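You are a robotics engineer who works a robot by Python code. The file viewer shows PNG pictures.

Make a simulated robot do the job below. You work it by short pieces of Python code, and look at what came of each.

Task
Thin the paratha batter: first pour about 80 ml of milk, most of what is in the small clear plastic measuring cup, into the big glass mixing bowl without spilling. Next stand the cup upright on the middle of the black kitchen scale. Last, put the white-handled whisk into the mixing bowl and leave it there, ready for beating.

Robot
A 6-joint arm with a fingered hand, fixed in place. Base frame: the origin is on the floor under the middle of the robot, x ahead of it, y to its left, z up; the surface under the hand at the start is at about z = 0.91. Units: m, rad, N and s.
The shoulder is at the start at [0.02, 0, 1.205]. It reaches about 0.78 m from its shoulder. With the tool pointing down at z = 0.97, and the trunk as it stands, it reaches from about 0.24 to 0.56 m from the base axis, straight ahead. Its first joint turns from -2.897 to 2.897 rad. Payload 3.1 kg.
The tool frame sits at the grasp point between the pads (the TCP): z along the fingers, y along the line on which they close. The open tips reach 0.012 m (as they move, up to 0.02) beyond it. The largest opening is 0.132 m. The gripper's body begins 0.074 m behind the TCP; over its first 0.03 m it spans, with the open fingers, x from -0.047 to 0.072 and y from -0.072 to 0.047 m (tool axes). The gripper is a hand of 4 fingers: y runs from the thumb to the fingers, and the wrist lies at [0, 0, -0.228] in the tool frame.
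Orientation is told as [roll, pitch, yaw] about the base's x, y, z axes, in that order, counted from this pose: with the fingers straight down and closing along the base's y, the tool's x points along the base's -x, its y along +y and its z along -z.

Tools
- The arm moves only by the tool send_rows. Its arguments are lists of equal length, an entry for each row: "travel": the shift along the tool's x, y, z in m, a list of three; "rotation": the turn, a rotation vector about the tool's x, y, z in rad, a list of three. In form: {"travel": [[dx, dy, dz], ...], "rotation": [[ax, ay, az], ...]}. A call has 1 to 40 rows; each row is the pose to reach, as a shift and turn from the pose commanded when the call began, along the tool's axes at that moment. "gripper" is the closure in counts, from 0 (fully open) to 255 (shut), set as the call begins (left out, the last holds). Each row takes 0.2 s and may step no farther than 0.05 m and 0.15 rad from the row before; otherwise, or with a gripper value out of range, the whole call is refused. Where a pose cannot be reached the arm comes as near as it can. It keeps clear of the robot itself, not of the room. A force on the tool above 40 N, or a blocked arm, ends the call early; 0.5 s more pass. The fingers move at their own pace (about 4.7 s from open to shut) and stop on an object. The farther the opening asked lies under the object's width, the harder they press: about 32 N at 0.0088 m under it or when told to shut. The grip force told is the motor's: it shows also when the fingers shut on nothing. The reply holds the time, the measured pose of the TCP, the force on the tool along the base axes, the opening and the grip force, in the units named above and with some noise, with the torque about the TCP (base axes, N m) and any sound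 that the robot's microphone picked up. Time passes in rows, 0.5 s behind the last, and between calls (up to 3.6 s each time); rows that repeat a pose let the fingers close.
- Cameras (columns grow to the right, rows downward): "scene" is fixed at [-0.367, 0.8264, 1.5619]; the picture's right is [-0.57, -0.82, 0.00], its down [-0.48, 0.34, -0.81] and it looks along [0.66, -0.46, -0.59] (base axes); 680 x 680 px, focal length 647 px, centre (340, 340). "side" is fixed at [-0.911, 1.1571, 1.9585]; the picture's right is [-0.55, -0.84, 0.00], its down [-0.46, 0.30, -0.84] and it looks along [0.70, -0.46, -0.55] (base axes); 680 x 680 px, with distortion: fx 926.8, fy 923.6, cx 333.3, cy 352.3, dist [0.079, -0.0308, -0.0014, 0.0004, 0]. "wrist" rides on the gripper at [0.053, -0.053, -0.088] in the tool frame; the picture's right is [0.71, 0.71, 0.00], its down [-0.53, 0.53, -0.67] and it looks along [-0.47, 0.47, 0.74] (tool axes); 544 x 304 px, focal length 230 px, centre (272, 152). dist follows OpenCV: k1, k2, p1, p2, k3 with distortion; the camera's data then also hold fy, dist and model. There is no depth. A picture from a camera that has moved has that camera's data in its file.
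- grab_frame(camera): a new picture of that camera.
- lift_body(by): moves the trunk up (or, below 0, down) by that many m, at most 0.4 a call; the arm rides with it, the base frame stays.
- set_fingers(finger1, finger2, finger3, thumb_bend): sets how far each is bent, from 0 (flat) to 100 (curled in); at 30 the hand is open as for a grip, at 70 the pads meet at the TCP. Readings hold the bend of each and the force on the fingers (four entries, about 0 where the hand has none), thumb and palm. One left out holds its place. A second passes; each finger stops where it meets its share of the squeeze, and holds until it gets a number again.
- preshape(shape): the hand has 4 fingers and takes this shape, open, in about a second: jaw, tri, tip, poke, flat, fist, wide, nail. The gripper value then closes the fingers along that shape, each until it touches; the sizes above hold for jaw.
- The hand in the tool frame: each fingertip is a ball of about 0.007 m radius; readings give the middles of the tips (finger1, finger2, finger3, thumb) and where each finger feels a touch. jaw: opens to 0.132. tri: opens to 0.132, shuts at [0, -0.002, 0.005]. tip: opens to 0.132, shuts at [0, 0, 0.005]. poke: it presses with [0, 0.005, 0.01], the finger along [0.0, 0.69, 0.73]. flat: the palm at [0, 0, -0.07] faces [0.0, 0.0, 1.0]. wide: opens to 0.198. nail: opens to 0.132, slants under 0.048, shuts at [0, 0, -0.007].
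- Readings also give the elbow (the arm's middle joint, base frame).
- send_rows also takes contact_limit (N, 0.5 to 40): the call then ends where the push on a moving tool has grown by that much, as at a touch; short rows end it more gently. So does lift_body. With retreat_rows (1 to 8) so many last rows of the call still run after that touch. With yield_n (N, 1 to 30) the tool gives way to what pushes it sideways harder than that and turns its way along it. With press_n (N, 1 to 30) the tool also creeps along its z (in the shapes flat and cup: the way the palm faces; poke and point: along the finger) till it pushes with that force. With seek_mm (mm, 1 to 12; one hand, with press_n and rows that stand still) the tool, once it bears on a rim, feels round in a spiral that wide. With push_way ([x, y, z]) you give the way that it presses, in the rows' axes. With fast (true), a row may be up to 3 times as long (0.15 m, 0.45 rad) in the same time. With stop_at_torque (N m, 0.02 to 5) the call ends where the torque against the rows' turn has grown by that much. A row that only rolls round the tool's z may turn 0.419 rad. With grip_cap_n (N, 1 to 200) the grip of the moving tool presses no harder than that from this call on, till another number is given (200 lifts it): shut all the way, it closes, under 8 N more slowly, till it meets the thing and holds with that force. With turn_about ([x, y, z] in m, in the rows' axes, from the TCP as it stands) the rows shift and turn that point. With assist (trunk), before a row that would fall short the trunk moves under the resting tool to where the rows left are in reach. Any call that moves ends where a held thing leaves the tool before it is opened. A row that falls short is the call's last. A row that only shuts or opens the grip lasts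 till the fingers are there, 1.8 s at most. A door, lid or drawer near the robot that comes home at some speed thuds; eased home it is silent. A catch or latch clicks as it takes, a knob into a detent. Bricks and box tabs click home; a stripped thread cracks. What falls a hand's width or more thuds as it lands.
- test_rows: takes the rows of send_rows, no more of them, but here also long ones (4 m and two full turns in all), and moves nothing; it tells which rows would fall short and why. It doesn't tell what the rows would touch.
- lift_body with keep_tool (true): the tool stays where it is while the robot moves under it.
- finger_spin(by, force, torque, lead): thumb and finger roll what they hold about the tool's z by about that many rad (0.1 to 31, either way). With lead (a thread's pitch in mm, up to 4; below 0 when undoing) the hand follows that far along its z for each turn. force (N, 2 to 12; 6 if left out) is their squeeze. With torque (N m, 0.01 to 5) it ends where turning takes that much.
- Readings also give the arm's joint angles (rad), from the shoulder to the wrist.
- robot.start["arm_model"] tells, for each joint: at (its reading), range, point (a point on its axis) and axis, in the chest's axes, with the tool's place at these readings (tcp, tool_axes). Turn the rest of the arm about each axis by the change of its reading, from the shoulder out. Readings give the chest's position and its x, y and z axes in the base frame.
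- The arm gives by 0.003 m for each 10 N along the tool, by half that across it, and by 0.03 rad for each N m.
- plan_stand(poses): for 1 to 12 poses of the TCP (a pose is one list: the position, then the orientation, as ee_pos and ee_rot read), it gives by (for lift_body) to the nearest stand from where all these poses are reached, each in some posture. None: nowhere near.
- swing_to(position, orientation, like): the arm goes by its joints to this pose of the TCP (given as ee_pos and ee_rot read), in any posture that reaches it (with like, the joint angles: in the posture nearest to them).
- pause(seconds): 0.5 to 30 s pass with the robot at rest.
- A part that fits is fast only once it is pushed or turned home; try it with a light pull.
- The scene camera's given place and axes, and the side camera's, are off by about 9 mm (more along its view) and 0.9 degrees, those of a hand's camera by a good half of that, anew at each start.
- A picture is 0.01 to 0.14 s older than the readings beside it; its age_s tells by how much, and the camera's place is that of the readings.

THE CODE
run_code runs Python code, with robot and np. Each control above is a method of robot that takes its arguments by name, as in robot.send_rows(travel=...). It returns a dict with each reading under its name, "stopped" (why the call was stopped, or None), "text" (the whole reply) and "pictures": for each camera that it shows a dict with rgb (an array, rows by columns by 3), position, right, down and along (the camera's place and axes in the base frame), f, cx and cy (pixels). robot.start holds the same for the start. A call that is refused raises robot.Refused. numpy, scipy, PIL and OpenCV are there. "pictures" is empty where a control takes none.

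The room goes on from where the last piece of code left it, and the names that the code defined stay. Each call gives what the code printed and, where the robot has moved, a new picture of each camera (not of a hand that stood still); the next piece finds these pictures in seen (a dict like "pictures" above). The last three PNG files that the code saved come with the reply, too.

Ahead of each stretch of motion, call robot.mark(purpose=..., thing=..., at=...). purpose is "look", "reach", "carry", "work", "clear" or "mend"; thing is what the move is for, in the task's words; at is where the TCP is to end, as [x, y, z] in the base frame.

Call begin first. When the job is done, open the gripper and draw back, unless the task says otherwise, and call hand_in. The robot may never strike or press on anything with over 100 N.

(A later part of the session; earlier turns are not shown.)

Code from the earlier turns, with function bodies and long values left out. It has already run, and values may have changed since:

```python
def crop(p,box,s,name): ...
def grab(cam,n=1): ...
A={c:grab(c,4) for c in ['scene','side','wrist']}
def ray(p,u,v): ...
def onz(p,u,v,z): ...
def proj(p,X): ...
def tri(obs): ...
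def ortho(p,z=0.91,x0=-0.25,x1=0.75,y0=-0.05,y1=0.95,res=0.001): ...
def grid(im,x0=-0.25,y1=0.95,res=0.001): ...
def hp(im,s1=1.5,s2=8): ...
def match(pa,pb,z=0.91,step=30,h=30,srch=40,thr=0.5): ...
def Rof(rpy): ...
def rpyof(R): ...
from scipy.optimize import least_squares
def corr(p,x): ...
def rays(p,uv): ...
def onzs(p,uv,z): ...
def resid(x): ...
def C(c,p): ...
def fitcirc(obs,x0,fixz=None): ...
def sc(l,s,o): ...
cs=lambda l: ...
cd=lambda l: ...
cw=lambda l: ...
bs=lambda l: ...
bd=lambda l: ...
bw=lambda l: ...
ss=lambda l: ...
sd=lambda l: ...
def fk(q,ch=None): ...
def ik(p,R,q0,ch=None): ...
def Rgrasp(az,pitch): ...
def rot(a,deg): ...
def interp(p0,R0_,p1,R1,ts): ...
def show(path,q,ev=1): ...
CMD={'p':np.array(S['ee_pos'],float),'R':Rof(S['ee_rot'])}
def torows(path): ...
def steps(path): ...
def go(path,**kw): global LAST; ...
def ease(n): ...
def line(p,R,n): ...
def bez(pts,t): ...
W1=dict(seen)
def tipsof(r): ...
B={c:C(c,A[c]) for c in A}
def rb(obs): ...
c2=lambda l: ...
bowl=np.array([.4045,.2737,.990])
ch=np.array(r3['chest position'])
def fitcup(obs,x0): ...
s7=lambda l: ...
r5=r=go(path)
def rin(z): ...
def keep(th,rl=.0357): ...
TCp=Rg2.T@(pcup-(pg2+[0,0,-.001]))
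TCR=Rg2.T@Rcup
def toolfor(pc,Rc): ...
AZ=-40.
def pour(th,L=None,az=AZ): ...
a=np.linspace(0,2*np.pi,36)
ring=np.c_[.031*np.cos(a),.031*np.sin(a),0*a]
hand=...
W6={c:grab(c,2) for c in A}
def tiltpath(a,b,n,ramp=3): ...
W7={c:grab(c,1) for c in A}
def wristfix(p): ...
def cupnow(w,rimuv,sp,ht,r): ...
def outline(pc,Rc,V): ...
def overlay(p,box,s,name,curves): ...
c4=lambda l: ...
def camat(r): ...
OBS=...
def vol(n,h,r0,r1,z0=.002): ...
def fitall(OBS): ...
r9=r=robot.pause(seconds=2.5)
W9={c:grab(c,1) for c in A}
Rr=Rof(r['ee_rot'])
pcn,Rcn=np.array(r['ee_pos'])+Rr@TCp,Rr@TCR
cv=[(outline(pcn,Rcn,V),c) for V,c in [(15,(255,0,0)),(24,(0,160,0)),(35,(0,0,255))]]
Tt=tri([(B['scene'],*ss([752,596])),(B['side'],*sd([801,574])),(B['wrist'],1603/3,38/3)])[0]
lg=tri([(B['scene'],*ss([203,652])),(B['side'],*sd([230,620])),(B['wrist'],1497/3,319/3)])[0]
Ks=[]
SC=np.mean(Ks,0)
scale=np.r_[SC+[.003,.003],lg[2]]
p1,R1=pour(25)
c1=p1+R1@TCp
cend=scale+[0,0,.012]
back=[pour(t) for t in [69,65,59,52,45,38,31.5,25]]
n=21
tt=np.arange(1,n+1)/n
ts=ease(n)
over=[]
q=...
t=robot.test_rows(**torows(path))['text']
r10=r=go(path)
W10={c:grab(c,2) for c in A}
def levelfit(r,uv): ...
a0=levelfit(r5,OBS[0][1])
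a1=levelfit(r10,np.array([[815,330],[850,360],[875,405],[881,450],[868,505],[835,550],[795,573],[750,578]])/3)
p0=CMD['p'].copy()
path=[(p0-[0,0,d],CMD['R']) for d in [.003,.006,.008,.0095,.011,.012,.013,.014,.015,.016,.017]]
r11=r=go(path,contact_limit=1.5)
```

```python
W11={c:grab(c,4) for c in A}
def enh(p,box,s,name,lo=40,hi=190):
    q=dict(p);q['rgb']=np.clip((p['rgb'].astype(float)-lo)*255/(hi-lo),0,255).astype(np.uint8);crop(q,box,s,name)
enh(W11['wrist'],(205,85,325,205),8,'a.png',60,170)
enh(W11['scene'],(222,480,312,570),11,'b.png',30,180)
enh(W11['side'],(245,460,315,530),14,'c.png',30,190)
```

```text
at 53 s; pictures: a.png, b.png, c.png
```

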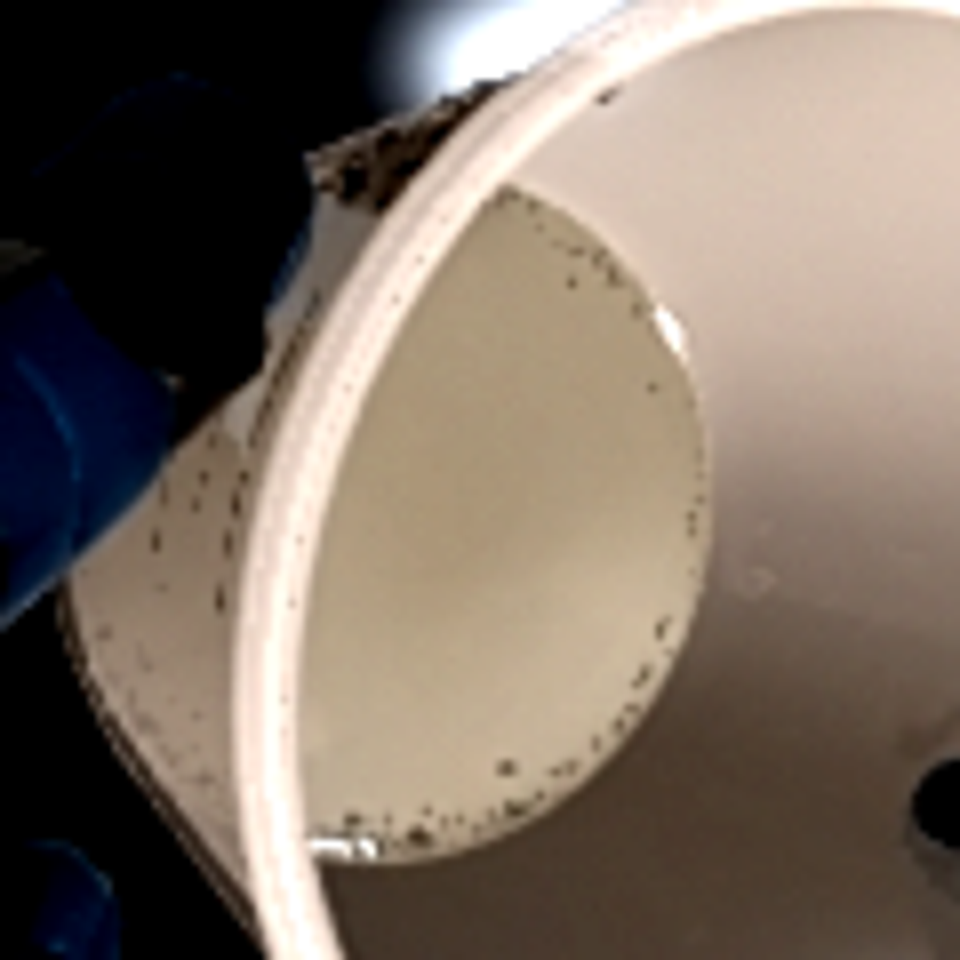

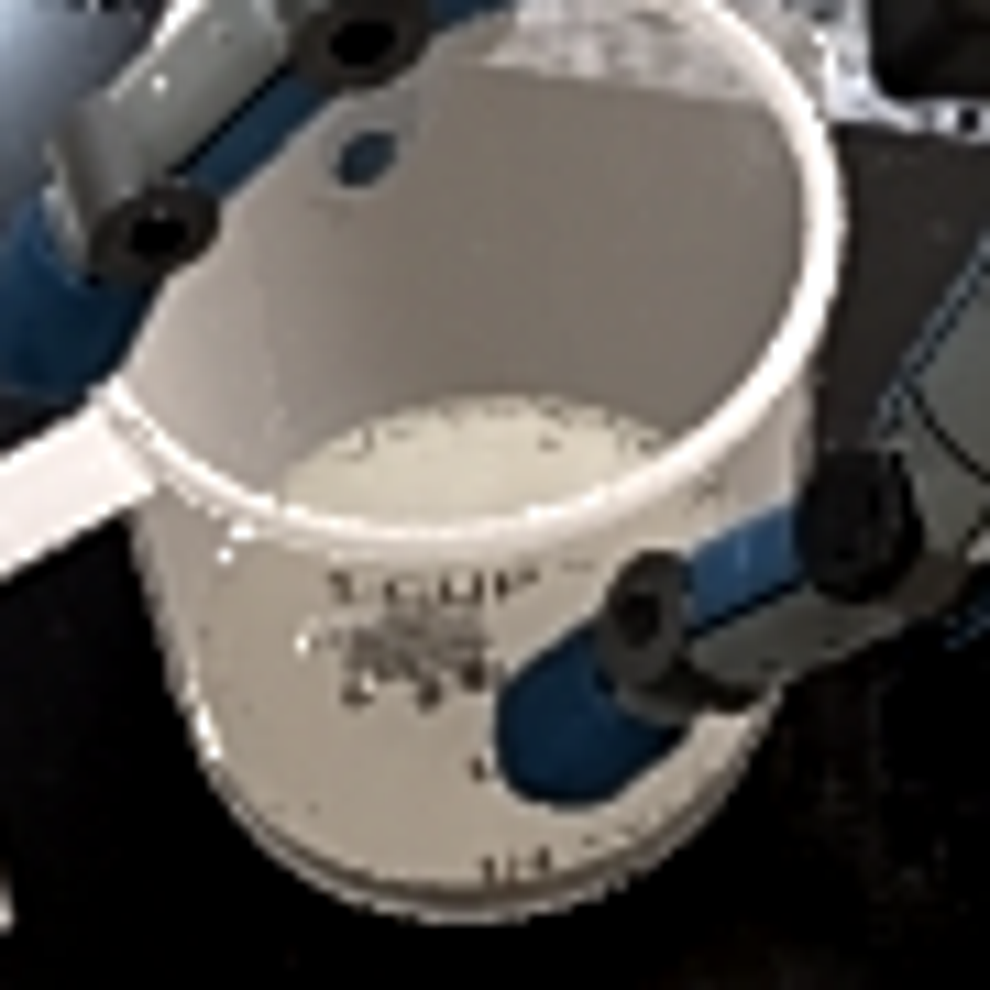

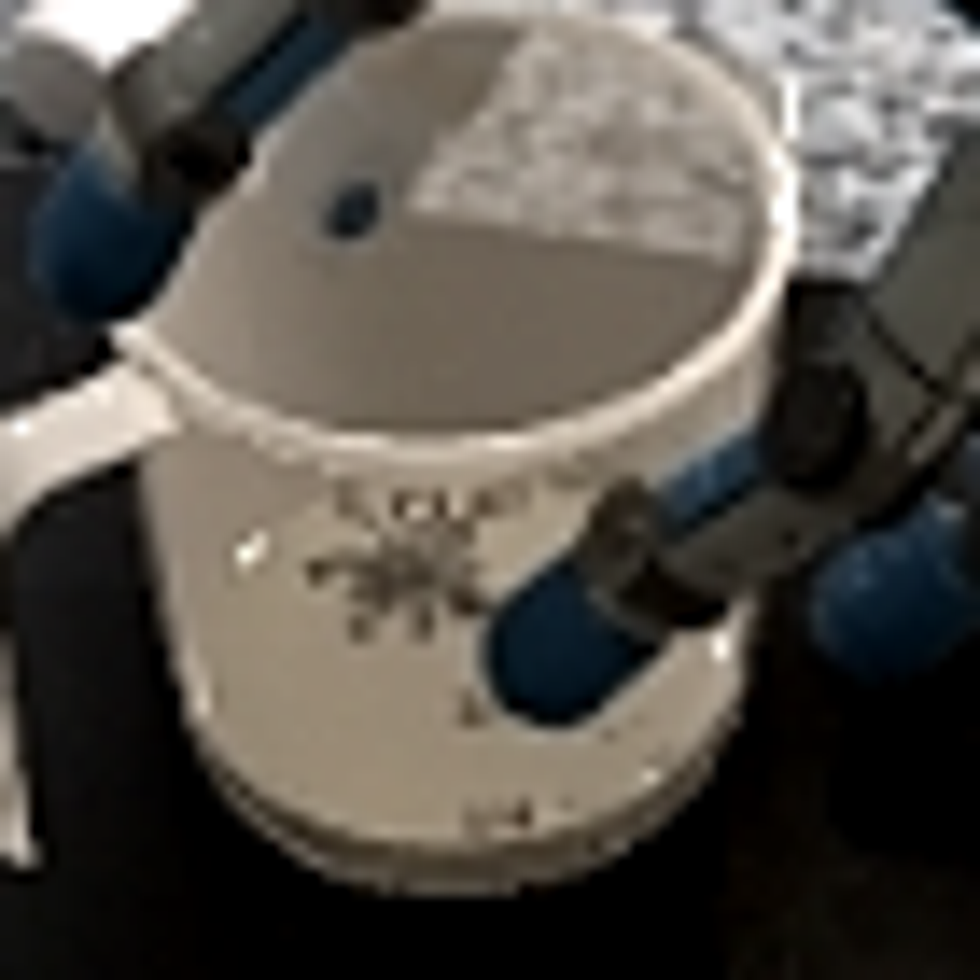

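```python
w11=C('wrist',W11['wrist'])
e1=lambda l:sc(l,8,[205,85]);e2=lambda l:sc(l,11,[222,480]);e3=lambda l:sc(l,14,[245,460])
lv=[(w11,e1([[520,185],[600,235],[680,335],[714,480],[700,610],[640,735],[540,820],[400,866],[80,660],[120,730],[75,590]])),
    (B['scene'],e2([[300,462],[380,412],[480,395],[580,400],[650,428],[225,770],[280,835],[360,878],[450,893],[560,885],[660,840],[730,765]])),
    (B['side'],e3([[210,735],[270,800],[350,836],[450,847],[550,840],[640,805],[705,745]]))]
print(fitcirc(lv,[.05,.63,.94,.03]),fitcirc(lv[1:],[.05,.63,.94,.03],.943))
print(fitcirc([(B['scene'],e2([[120,400],[200,487],[300,528],[420,540],[560,518],[680,460],[770,370],[822,240],[800,110]])),(B['side'],e3([[130,340],[220,410],[330,442],[460,450],[600,422],[710,355],[782,220],[720,70],[520,18]])),(w11,e1([[620,45],[470,170],[340,350],[275,570],[270,790],[295,930]]))],[.05,.63,1.,.037]))
W0=A['scene']
def bcirc(z,r): return np.c_[bowl[0]+.0005+r*np.cos(np.linspace(0,6.283,120)),bowl[1]+.0004+r*np.sin(np.linspace(0,6.283,120)),np.full(120,z)]
cv=[(bcirc(.9427,.0842),(255,0,0)),(bcirc(.9427+.0035,.0858),(0,160,0))]
overlay(B['scene'],(285,270,400,345),10,'a.png',cv)
overlay(C('scene',W11['scene']),(285,270,400,345),10,'b.png',cv)
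```

```text
(array([0.05109991, 0.62886629, 0.94080257, 0.03138998]), np.float64(0.001241708651306371)) (array([0.04917264, 0.62958226, 0.94      , 0.03141704]), np.float64(0.0008362667362213569))
(array([0.0509125 , 0.62921648, 1.00525408, 0.03751108]), np.float64(0.0018800319297240728))
at 53 s; pictures: a.png, b.png
```

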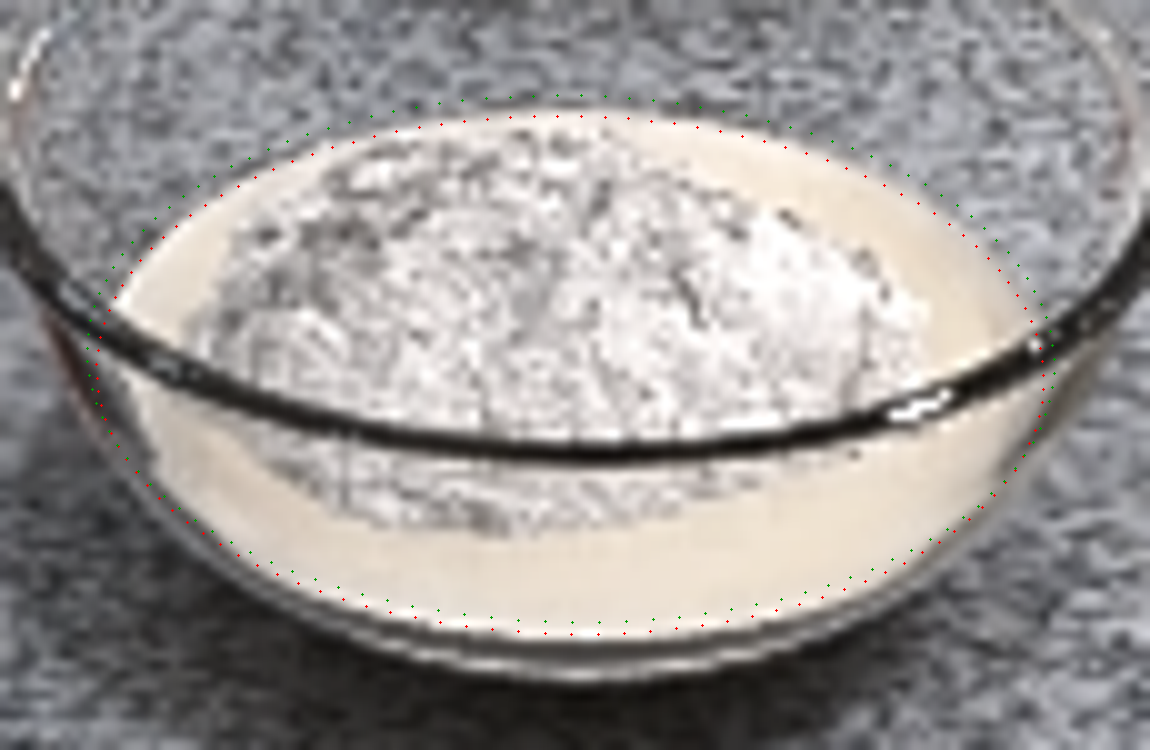

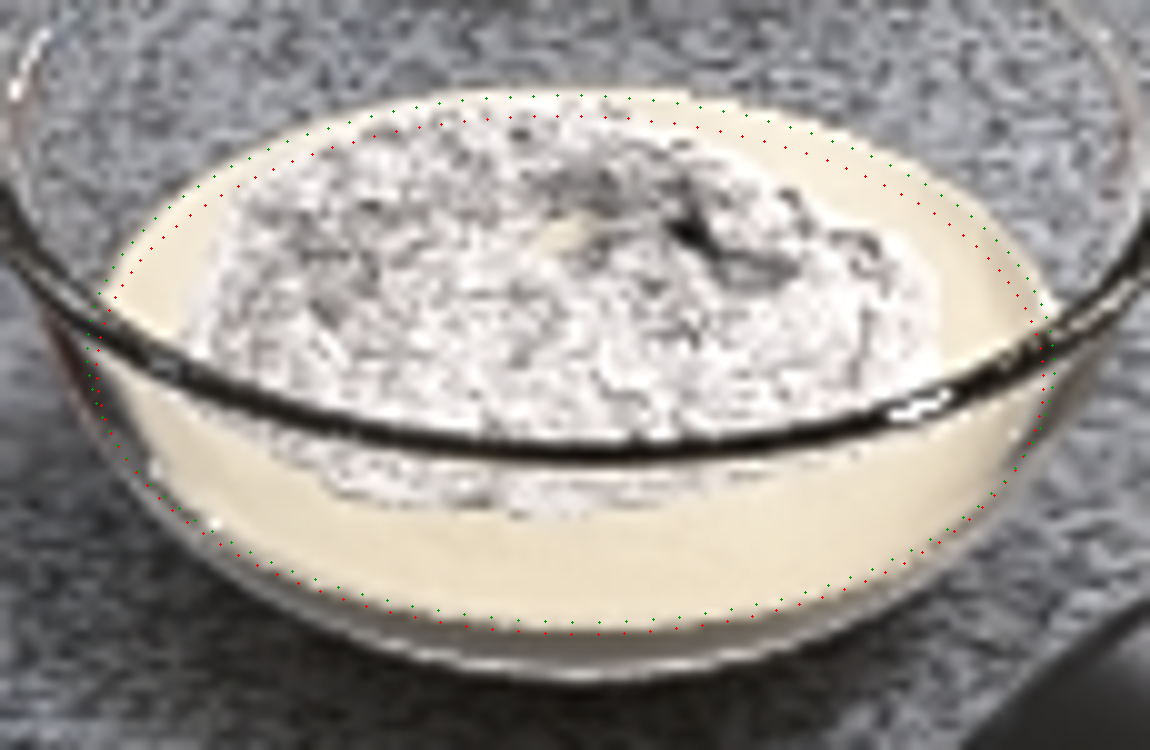

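```python
from scipy.ndimage import map_coordinates,gaussian_filter1d
def edges(p,angs):
    im=p['rgb'].astype(float);ft=im[...,0]*.6+im[...,1]*.4;out=[]
    for an in angs:
        X=lambda a_:np.array([.405+.085*np.cos(a_),.274+.085*np.sin(a_),.9445])
        u=proj(p,X(an))[0];t=proj(p,X(an+.01))[0]-u;t/=np.linalg.norm(t);nn=np.array([t[1],-t[0]])
        if nn@(u-proj(p,np.array([.405,.274,.9445]))[0])<0: nn=-nn
        s=np.arange(-3,4.5,.05);pr=np.mean([map_coordinates(ft,[u[1]+nn[1]*s+t[1]*k-.5,u[0]+nn[0]*s+t[0]*k-.5],order=1) for k in (-1,0,1)],0)
        gq=gaussian_filter1d(pr,10,order=1);i=np.argmin(gq)
        rad=np.array([np.cos(an),np.sin(an),0])
        out.append([s[i],-gq[i]*20,nn@(proj(p,X(an)+[0,0,.001])[0]-u),nn@(proj(p,X(an)+rad*.001)[0]-u)])
    return np.array(out)
angs=np.radians(np.arange(0,360,2.));rel=(np.degrees(angs)+35+180)%360-180
for c in ['scene','side']:
  for Wn in (W10,W11):
    e0=edges(B[c],angs);e_=edges(C(c,Wn[c]),angs);d=e_[:,0]-e0[:,0]
    ok=(e0[:,1]>25)&(e_[:,1]>25)&((abs(rel)<68)|((abs(rel)>135)&(c=='scene')))
    for nm,m in [('all',ok),('far only',ok&(abs(rel)<90))]:
        s=least_squares(lambda x:e0[m,2:]@x-d[m],[3,1.5],loss='soft_l1',f_scale=.2);print(c,nm,m.sum(),s.x.round(2),'ml',round(s.x[0]*np.pi*85.3**2/1000,1))
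print([ (int(k),d[abs(rel-k)<10].mean().round(2)) for k in range(-70,80,20)])
```

```text
scene all 107 [3.93 2.39] ml 89.8
scene far only 63 [4.42 1.72] ml 101.1
scene all 107 [3.92 2.4 ] ml 89.7
scene far only 63 [4.44 1.7 ] ml 101.5
side all 64 [4.29 2.27] ml 98.0
side far only 64 [4.29 2.27] ml 98.0
side all 64 [4.27 2.3 ] ml 97.5
side far only 64 [4.27 2.3 ] ml 97.5
[(-70, np.float64(2.46)), (-50, np.float64(2.57)), (-30, np.float64(2.31)), (-10, np.float64(2.46)), (10, np.float64(2.31)), (30, np.float64(2.17)), (50, np.float64(2.11)), (70, np.float64(1.73))]
at 53 s; pictures: none, as the robot has not moved
```

```python
CMD['p']=p0-[0,0,.0135];CMD['R']=path[0][1]
robot.mark(purpose='clear',thing='measuring cup on the black kitchen scale',at=CMD['p'].tolist())
r12=r=robot.set_fingers(finger2=32,thumb_bend=42);print(r['text'])
w6=C('wrist',W6['wrist']);w1=C('wrist',W1['wrist'])
print('neck',tri([(B['scene'],*ss([487,235])),(B['side'],*sd([518,231])),(w6,367/3,133/3),(C('wrist',W7['wrist']),*c4([105,270]))]))
print('tip',tri([(B['scene'],*ss([572,108])),(B['side'],*sd([612,105])),(B['wrist'],*bw([748,325])),(w6,513/3,245/3)]))
print('end',tri([(B['scene'],*ss([331,434])),(B['side'],*sd([350,432])),(w1,500,142.5),(C('wrist',W7['wrist']),177,63)]))
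crop(grab('scene'),(150,400,390,640),4,'b.png')
```

```text
time: 54.6
ee_pos: [0.0393, 0.6276, 0.9847]
ee_rot: [0.0, 0.749, -1.789]
force: [-0.9, -0.1, -0.3]
mean force: [-0.12, 0.08, -0.06]
ft_torque: [0.01, -0.02, 0.01]
opening: 0.0638
gripper_force: 0.0
shape: fingers
bend: [39.0, 32.0, 39.0, 39.0]
finger forces: [0.1, 0.0, 0.1, 0.0, 0.0, 0.1]
fingertips: [[0.0581, 0.0001, 0.0055], [0.0, 0.0692, 0.0062], [-0.0581, -0.0001, 0.005], [-0.0002, -0.0526, 0.0047]]
joint angles: [-1.6, 0.768, 0.0, 1.25, -0.424, 0.419, 2.143]
elbow: [0.0152, 0.2157, 1.2422]
trunk travel left (down, up): [-0.19, 0.196]
chest position: [0.0005, 0.0028, 1.0653]
chest axes: [[1.0, 0.0, -0.0001], [0.0, 1.0, -0.0021], [0.0001, 0.0021, 1.0]]
neck (array([0.24036393, 0.50839721, 0.92728165]), [array([-0.5, -0.5]), array([-0.6,  0.1]), array([-0.7,  0.5]), array([0.3, 0.6])])
tip (array([0.28382774, 0.43934216, 0.92936361]), [array([0.4, 1. ]), array([ 0.7, -0.2]), array([-0.6,  0.8]), array([-0.6, -0.8])])
end (array([0.18020661, 0.60952252, 0.92444454]), [array([-0.5,  0.5]), array([-0.2, -0.4]), array([-0.1,  0.7]), array([0.1, 1. ])])
at 55 s; pictures: scene, wrist, side, b.png
```

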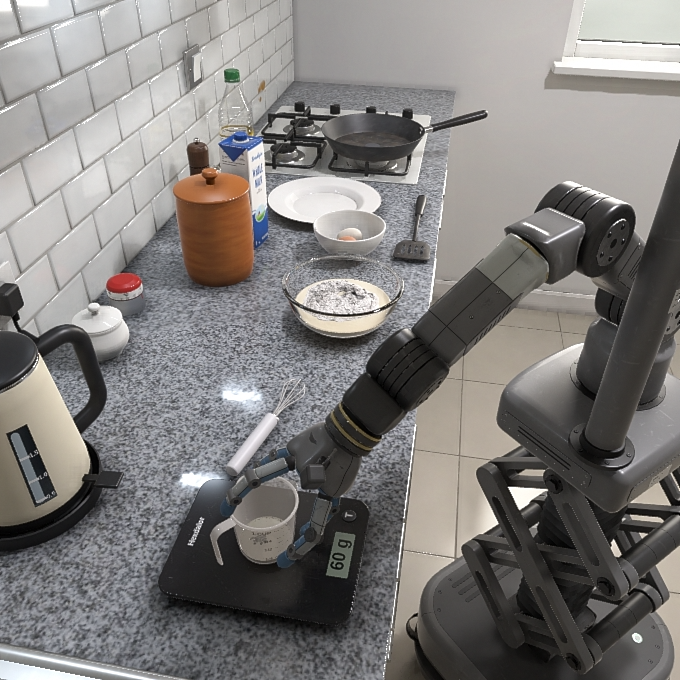

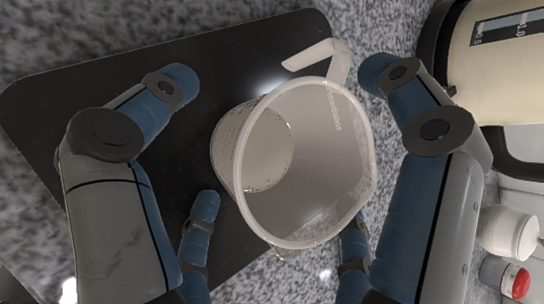

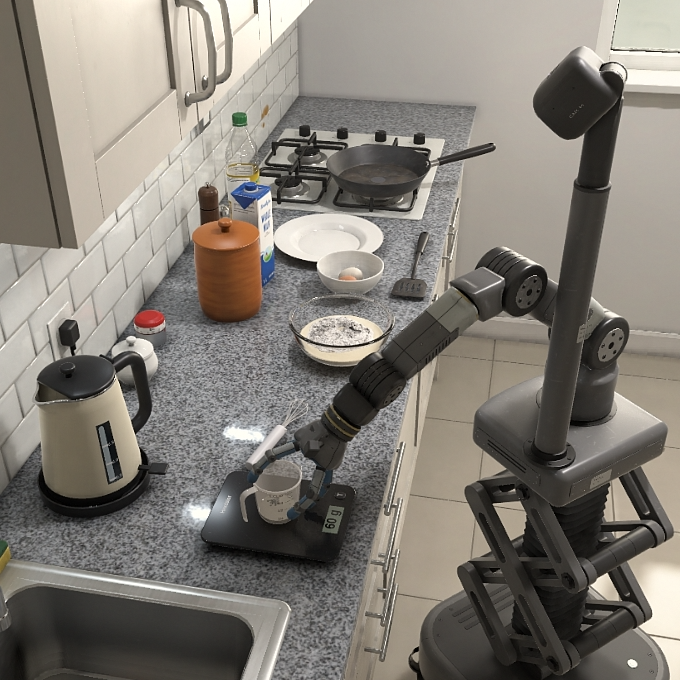

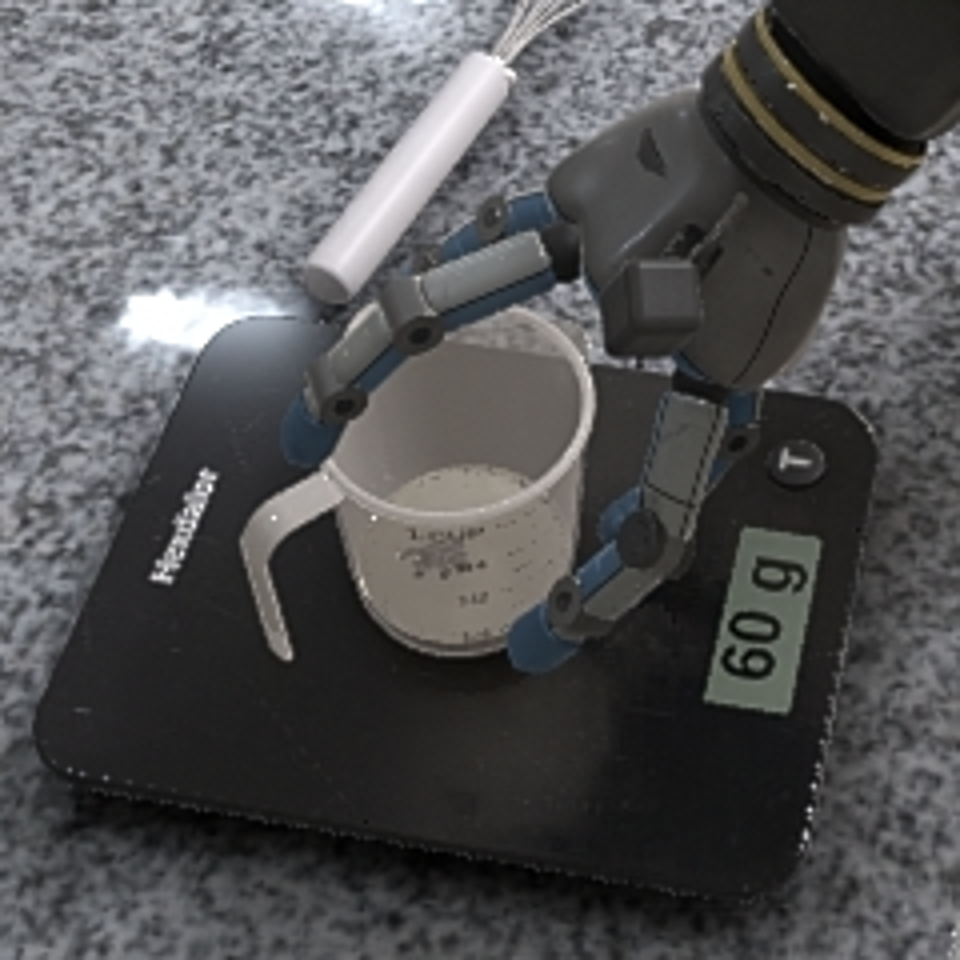

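```python
wt=np.array([.2838,.4393,.929]);we=np.array([.1812,.6092,.9222]);wu=(we-wt)/np.linalg.norm(we-wt)
waz=np.degrees(np.arctan2(wu[1],wu[0]));SG=.123
Rw=Rgrasp(waz-45,78.5);pw=wt+wu*SG-Rw[:,2]*.005;prew=pw-Rw[:,2]*.04
pb=CMD['p']-CMD['R'][:,2]*.075
p1=line(pb,CMD['R'],7)
ts=ease(14);p2=[(bez([pb,prew-Rw[:,2]*.08,prew],t),R) for t,(p,R) in zip(ts,interp(pb,CMD['R'],prew,Rw,ts))]
q=np.array(r12['joint angles'])
for p,R in p2[::2]+[(prew,Rw),(pw,Rw)]:
    q,e=ik(p,R,q,np.array(r12['chest position']));print(p.round(3),q.round(2),round(e,4))
t=robot.test_rows(**torows(p1+p2+[(pw,Rw)]))['text'];print(t);assert 'every row' in t
robot.mark(purpose='clear',thing='measuring cup on the black kitchen scale',at=pb.tolist())
r=go(p1)
robot.mark(purpose='reach',thing='white-handled whisk',at=pw.tolist())
r13=r=go(p2,gripper=148)
W13={c:grab(c,2) for c in A}
crop(W13['wrist'],(0,0,544,304),3,'a.png')
crop(W13['scene'],(170,300,370,500),5,'b.png')
```

```text
[0.034 0.577 1.04 ] [-1.61  0.52  0.    1.48 -0.41  0.45  2.13] 0.0
[0.068 0.567 1.04 ] [-1.53  0.51  0.    1.47 -0.24  0.5   1.92] 0.0
[0.12  0.551 1.037] [-1.4   0.52  0.    1.4  -0.05  0.63  1.66] 0.0
[0.169 0.539 1.026] [-1.29  0.61  0.    1.25  0.04  0.81  1.5 ] 0.0
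[0.201 0.533 1.006] [-1.22  0.75  0.    1.03  0.05  1.    1.44] 0.0
[0.215 0.533 0.985] [-1.21  0.9   0.    0.81  0.04  1.17  1.43] 0.0
[0.218 0.535 0.971] [-1.2   1.02  0.    0.64  0.03  1.28  1.44] 0.0
[0.218 0.536 0.969] [-1.21  1.04  0.    0.61  0.03  1.3   1.44] 0.0
[0.22  0.544 0.93 ] [-1.21  1.11  0.    0.61  0.03  1.23  1.44] 0.0
would fall short: row 6, 7 (row 6: the arm would meet the robot's body; short by 0.009 m and 0.0 rad; another posture of the arm reaches the last pose; with assist the robot looks for a place from which the rows are in reach)
fingertips at the last pose, as now bent (base frame): [[0.233, 0.599, 0.937], [0.287, 0.528, 0.924], [0.206, 0.489, 0.913], [0.168, 0.557, 0.925]]
Traceback (most recent call last):
  File "code30", line 11, in <module>
    t=robot.test_rows(**torows(p1+p2+[(pw,Rw)]))['text'];print(t);assert 'every row' in t
                                                                         ^^^^^^^^^^^^^^^^
AssertionError
at 58 s; pictures: scene, wrist, side
```

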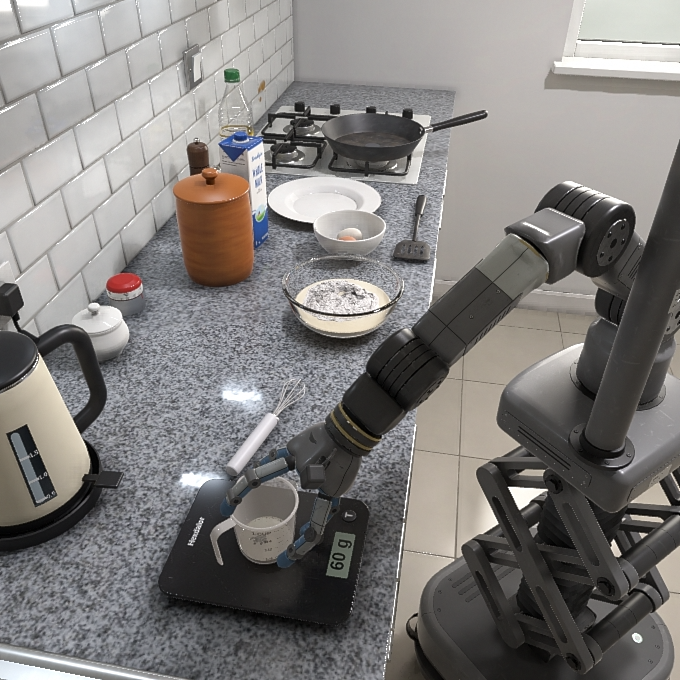

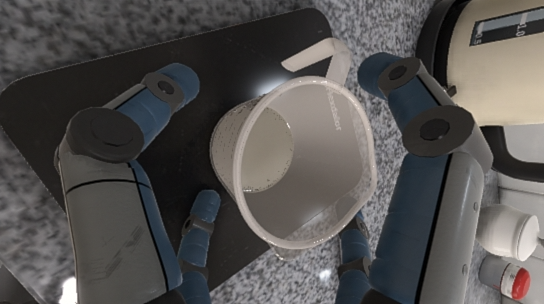

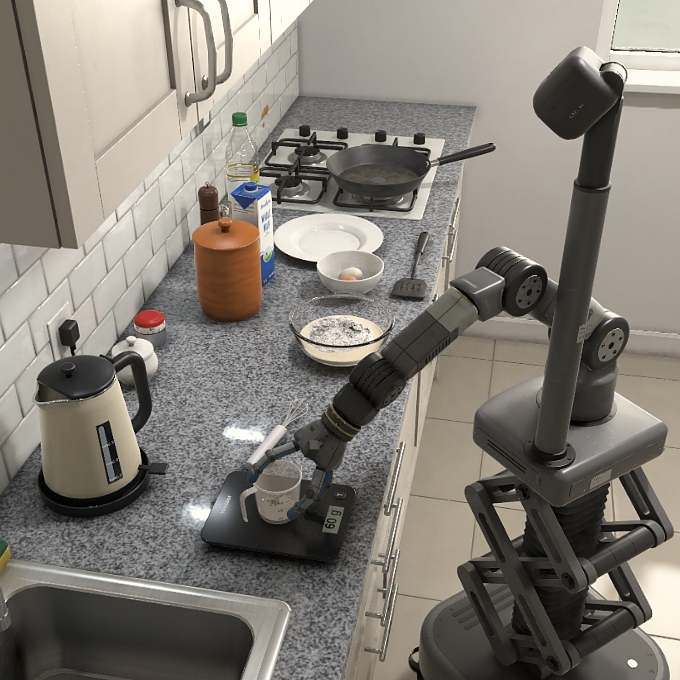

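```python
Rs=CMD['R'].copy();ps=CMD['p'].copy()
pb=ps-Rs[:,2]*.072+[.014,0,.006];Rb=Rgrasp(84,50)
ts=ease(7);p1=[(bez([ps,ps-Rs[:,2]*.045,pb],t),interp(ps,Rs,pb,Rb,[t*t])[0][1]) for t in ts]
ts=ease(14);p2=[(bez([pb,prew-Rw[:,2]*.08,prew],t),R) for t,(p,R) in zip(ts,interp(pb,Rb,prew,Rw,ts))]
cS=ps+Rs@TCp
wall=np.array([[cS[0]+(rin(z)+.002)*np.cos(b),cS[1]+(rin(z)+.002)*np.sin(b),cS[2]+z] for b in a for z in np.linspace(0,.078,20)]+[cS+[.046,.002,.078]]+[cS+[0,-.045,.075]]+[cS+[0,y,.074] for y in (.04,.05,.06)])
for p,R in p1+p2[:5]:
    tp=p+np.array(r12['fingertips'])@R.T;print((np.linalg.norm(tp[:,None]-wall,axis=2).min(1)-.007).round(3))
t=robot.test_rows(**torows(p1+p2+[(pw,Rw)]))['text'];print(t);assert 'every row' in t
robot.mark(purpose='clear',thing='measuring cup on the black kitchen scale',at=pb.tolist())
r=go(p1)
robot.mark(purpose='reach',thing='white-handled whisk',at=pw.tolist())
r13=r=go(p2,gripper=148)
W13={c:grab(c,2) for c in A}
crop(W13['wrist'],(0,0,544,304),3,'a.png')
crop(W13['scene'],(170,300,370,500),5,'b.png')
```

```text
[0.01  0.017 0.007 0.02 ]
[0.019 0.017 0.014 0.02 ]
[0.033 0.02  0.024 0.02 ]
[0.049 0.027 0.033 0.025]
[0.061 0.037 0.036 0.032]
[0.069 0.044 0.039 0.038]
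[0.071 0.047 0.04  0.04 ]
[0.07  0.05  0.041 0.039]
[0.065 0.061 0.045 0.035]
[0.06  0.079 0.057 0.031]
[0.06  0.101 0.075 0.03 ]
[0.067 0.125 0.097 0.037]
every row is in reach
fingertips at the last pose, as now bent (base frame): [[0.233, 0.599, 0.937], [0.287, 0.528, 0.924], [0.206, 0.489, 0.913], [0.168, 0.557, 0.925]]
time: 63.9
ee_pos: [0.0443, 0.5799, 1.0431]
ee_rot: [0.004, 0.701, -1.673]
force: [0.1, -0.4, 0.9]
ft_torque: [0.0, -0.01, -0.01]
opening: 0.0638
gripper_force: 0.1
shape: fingers
bend: [39.0, 32.0, 39.0, 39.0]
finger forces: [0.0, 0.1, 0.0, 0.0, 0.1, 0.0]
fingertips: [[0.0581, 0.0001, 0.0055], [0.0, 0.0692, 0.0062], [-0.0581, -0.0001, 0.005], [-0.0002, -0.0526, 0.0047]]
joint angles: [-1.552, 0.524, 0.0, 1.419, -0.113, 0.499, 1.733]
elbow: [0.0231, 0.1623, 1.2868]
joints allow a turn about the tool's z of: [1.222, -4.712]
trunk travel left (down, up): [-0.19, 0.196]
chest position: [0.0005, 0.0024, 1.0653]
chest axes: [[1.0, 0.0, -0.0001], [0.0, 1.0, -0.0018], [0.0001, 0.0018, 1.0]]
err [ 0.0002 -0.0006 -0.0002] [ 0.003 -0.003 -0.   ]
time: 67.0
ee_pos: [0.2189, 0.5349, 0.9695]
ee_rot: [-0.002, 0.201, -1.809]
force: [-0.5, -0.1, 0.1]
ft_torque: [0.04, -0.02, 0.0]
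opening: 0.0561
gripper_force: 0.1
shape: jaw
bend: [53.0, 53.0, 53.0, 53.0]
finger forces: [0.0, 0.0, 0.0, 0.0, 0.0, 0.1]
fingertips: [[0.0341, 0.0, 0.0047], [0.0008, 0.035, 0.0043], [-0.034, -0.0001, 0.0053], [-0.001, -0.0348, 0.0043]]
joint angles: [-1.204, 1.019, 0.0, 0.621, 0.03, 1.299, 1.436]
elbow: [0.1098, 0.2341, 1.1833]
joints allow a turn about the tool's z of: [1.571, -4.363]
trunk travel left (down, up): [-0.19, 0.196]
chest position: [0.0018, 0.0024, 1.0648]
chest axes: [[1.0, 0.0, -0.0007], [0.0, 1.0, -0.0022], [0.0007, 0.0022, 1.0]]
err [ 0.0008 -0.0009  0.0006] [0.001 0.002 0.004]
at 68 s; pictures: scene, wrist, side, a.png, b.png
```

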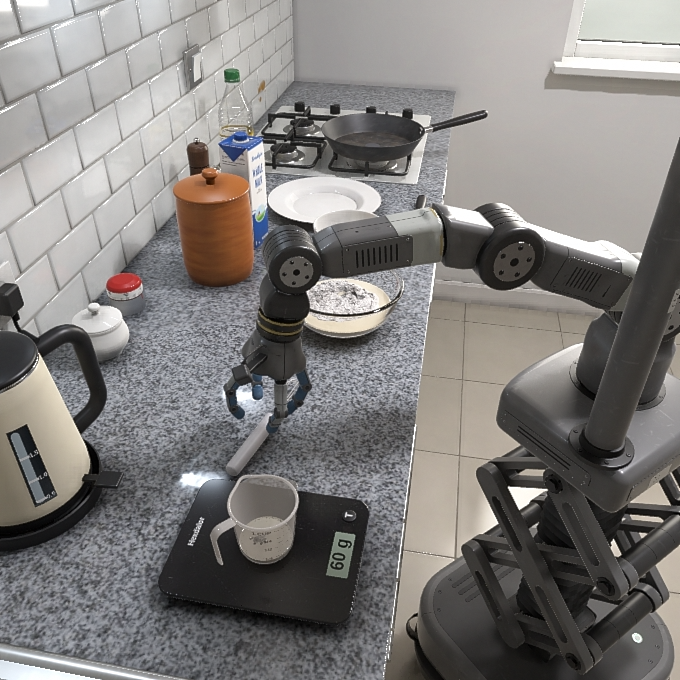

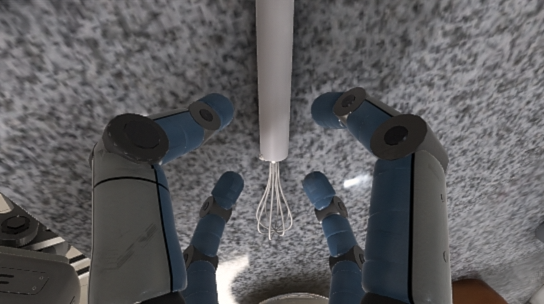

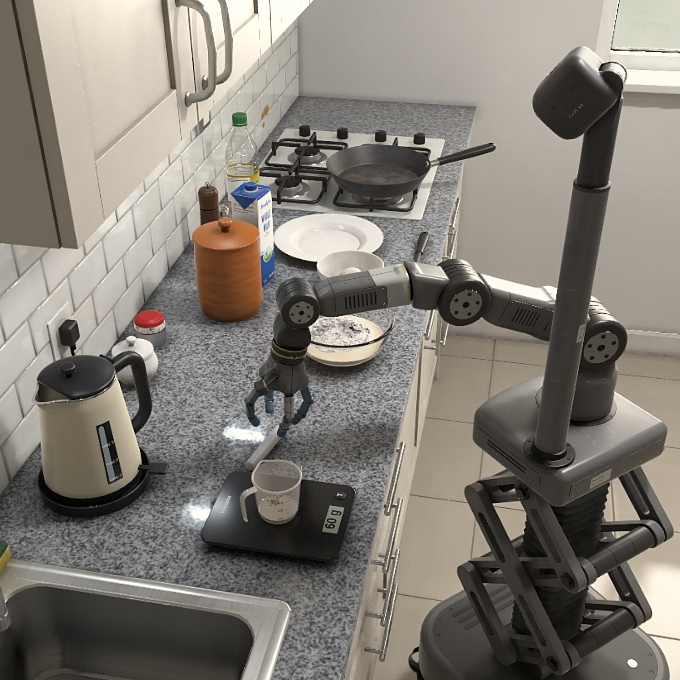

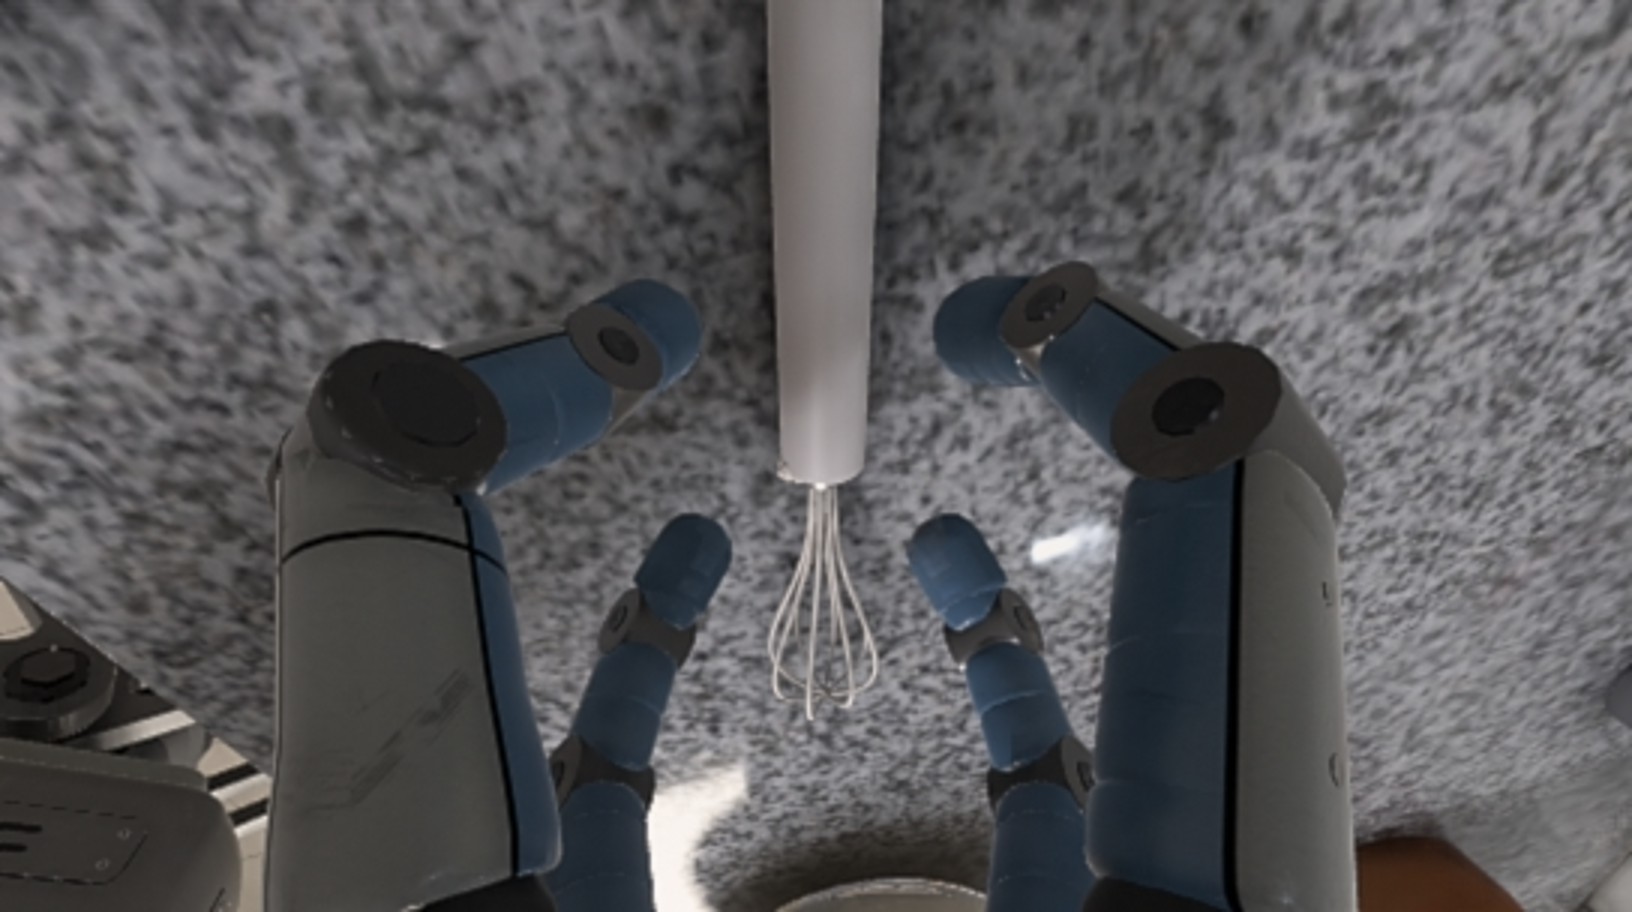

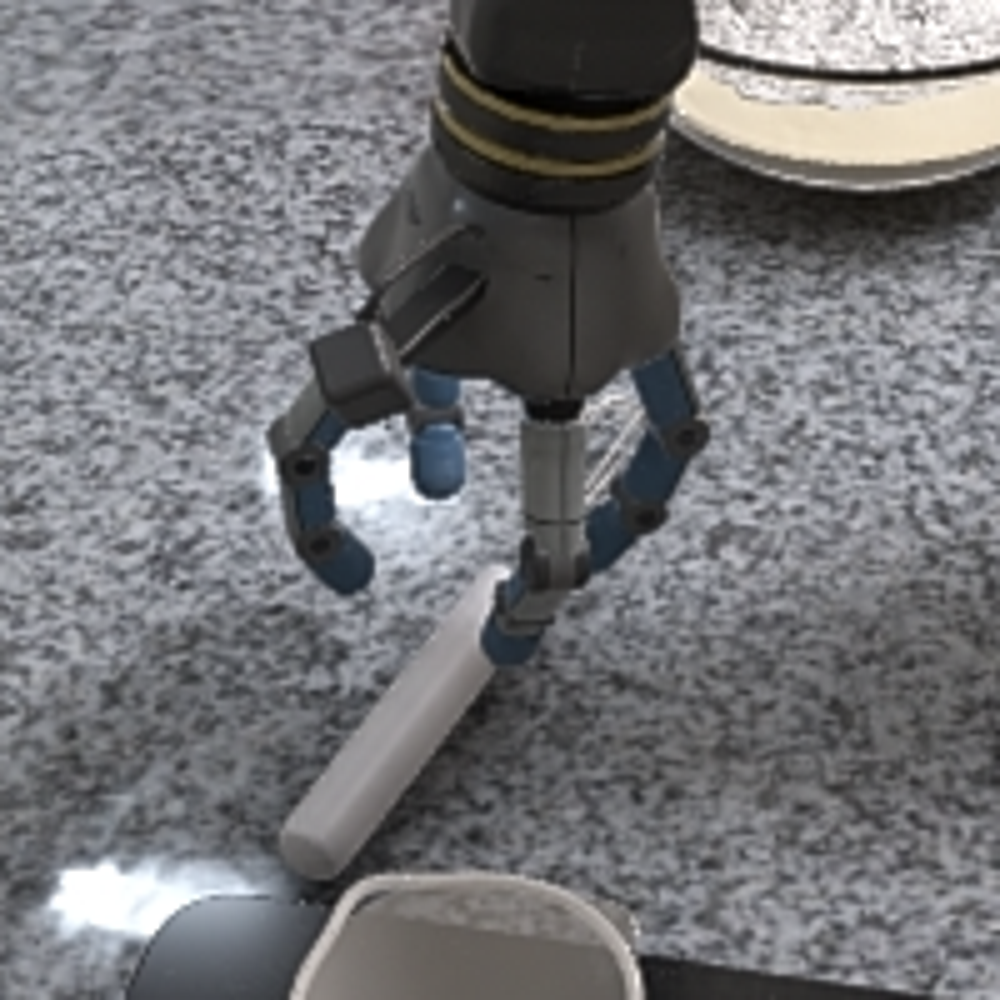

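```python
w13=C('wrist',W13['wrist'])
for u0,u1,v in [(768,883,5),(773,876,200),(780,866,440)]:
    X=onzs(w13,np.array([[u0,v],[u1,v]])/3,.925);m=X.mean(0);print('s',((m-wt)@wu).round(3),'side',np.cross(wu,m-wt)[2].round(4),'d',np.linalg.norm(X[1]-X[0]).round(4))
robot.mark(purpose='reach',thing='white-handled whisk',at=pw.tolist())
r=go(line(pw,Rw,7),contact_limit=3)
r14=r=go([(CMD['p'],CMD['R'])],gripper=255,grip_cap_n=16)
W14={c:grab(c,2) for c in A}
crop(W14['wrist'],(0,0,544,304),3,'a.png')
crop(W14['scene'],(190,340,350,500),6,'b.png')
```

```text
s 0.183 side -0.0015 d 0.02
s 0.151 side -0.0012 d 0.0206
s 0.095 side -0.0005 d 0.0211
time: 69.9
ee_pos: [0.2207, 0.5428, 0.931]
ee_rot: [-0.003, 0.201, -1.809]
force: [-0.3, -0.3, -0.7]
ft_torque: [-0.01, -0.03, -0.04]
opening: 0.0561
gripper_force: 0.1
shape: jaw
bend: [53.0, 53.0, 53.0, 53.0]
finger forces: [0.0, 0.1, 0.0, 0.0, 0.0, 0.0]
fingertips: [[0.0341, 0.0, 0.0047], [0.0008, 0.035, 0.0043], [-0.034, -0.0001, 0.0053], [-0.001, -0.0348, 0.0043]]
joint angles: [-1.206, 1.093, 0.0, 0.625, 0.03, 1.222, 1.436]
elbow: [0.1127, 0.2392, 1.1617]
joints allow a turn about the tool's z of: [1.571, -4.363]
trunk travel left (down, up): [-0.19, 0.196]
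chest position: [0.0018, 0.0025, 1.0648]
chest axes: [[1.0, 0.0, -0.0007], [0.0, 1.0, -0.0022], [0.0007, 0.0022, 1.0]]
err [ 0.0007 -0.0008  0.0013] [0.001 0.003 0.005]
time: 72.8
ee_pos: [0.218, 0.5426, 0.9312]
ee_rot: [-0.004, 0.204, -1.809]
force: [0.0, 0.0, 0.4]
mean force: [0.02, -0.04, 0.41]
ft_torque: [0.03, 0.02, 0.0]
opening: 0.0275
gripper_force: 15.9
shape: jaw
bend: [63.0, 62.0, 63.0, 62.0]
finger forces: [15.0, 14.6, 15.8, 0.0, 13.2, 0.0]
fingertips: [[0.0192, 0.0003, 0.0051], [-0.0009, 0.0195, 0.0053], [-0.0181, 0.0, 0.0054], [0.0, -0.0164, 0.0039]]
touch: [[0.0167, -0.0032, 0.0091], [-0.0031, 0.0186, 0.0044], [-0.0163, 0.0025, 0.0055], [0.0018, -0.0148, 0.0064]]
joint angles: [-1.208, 1.079, 0.0, 0.653, 0.031, 1.208, 1.436]
elbow: [0.111, 0.2397, 1.1665]
joints allow a turn about the tool's z of: [1.571, -4.363]
trunk travel left (down, up): [-0.19, 0.196]
chest position: [0.0018, 0.0023, 1.0648]
chest axes: [[1.0, 0.0, -0.0006], [0.0, 1.0, -0.002], [0.0006, 0.002, 1.0]]
err [-0.002  -0.001   0.0015] [0.004 0.003 0.005]
at 73 s; pictures: scene, wrist, side, a.png, b.png
```

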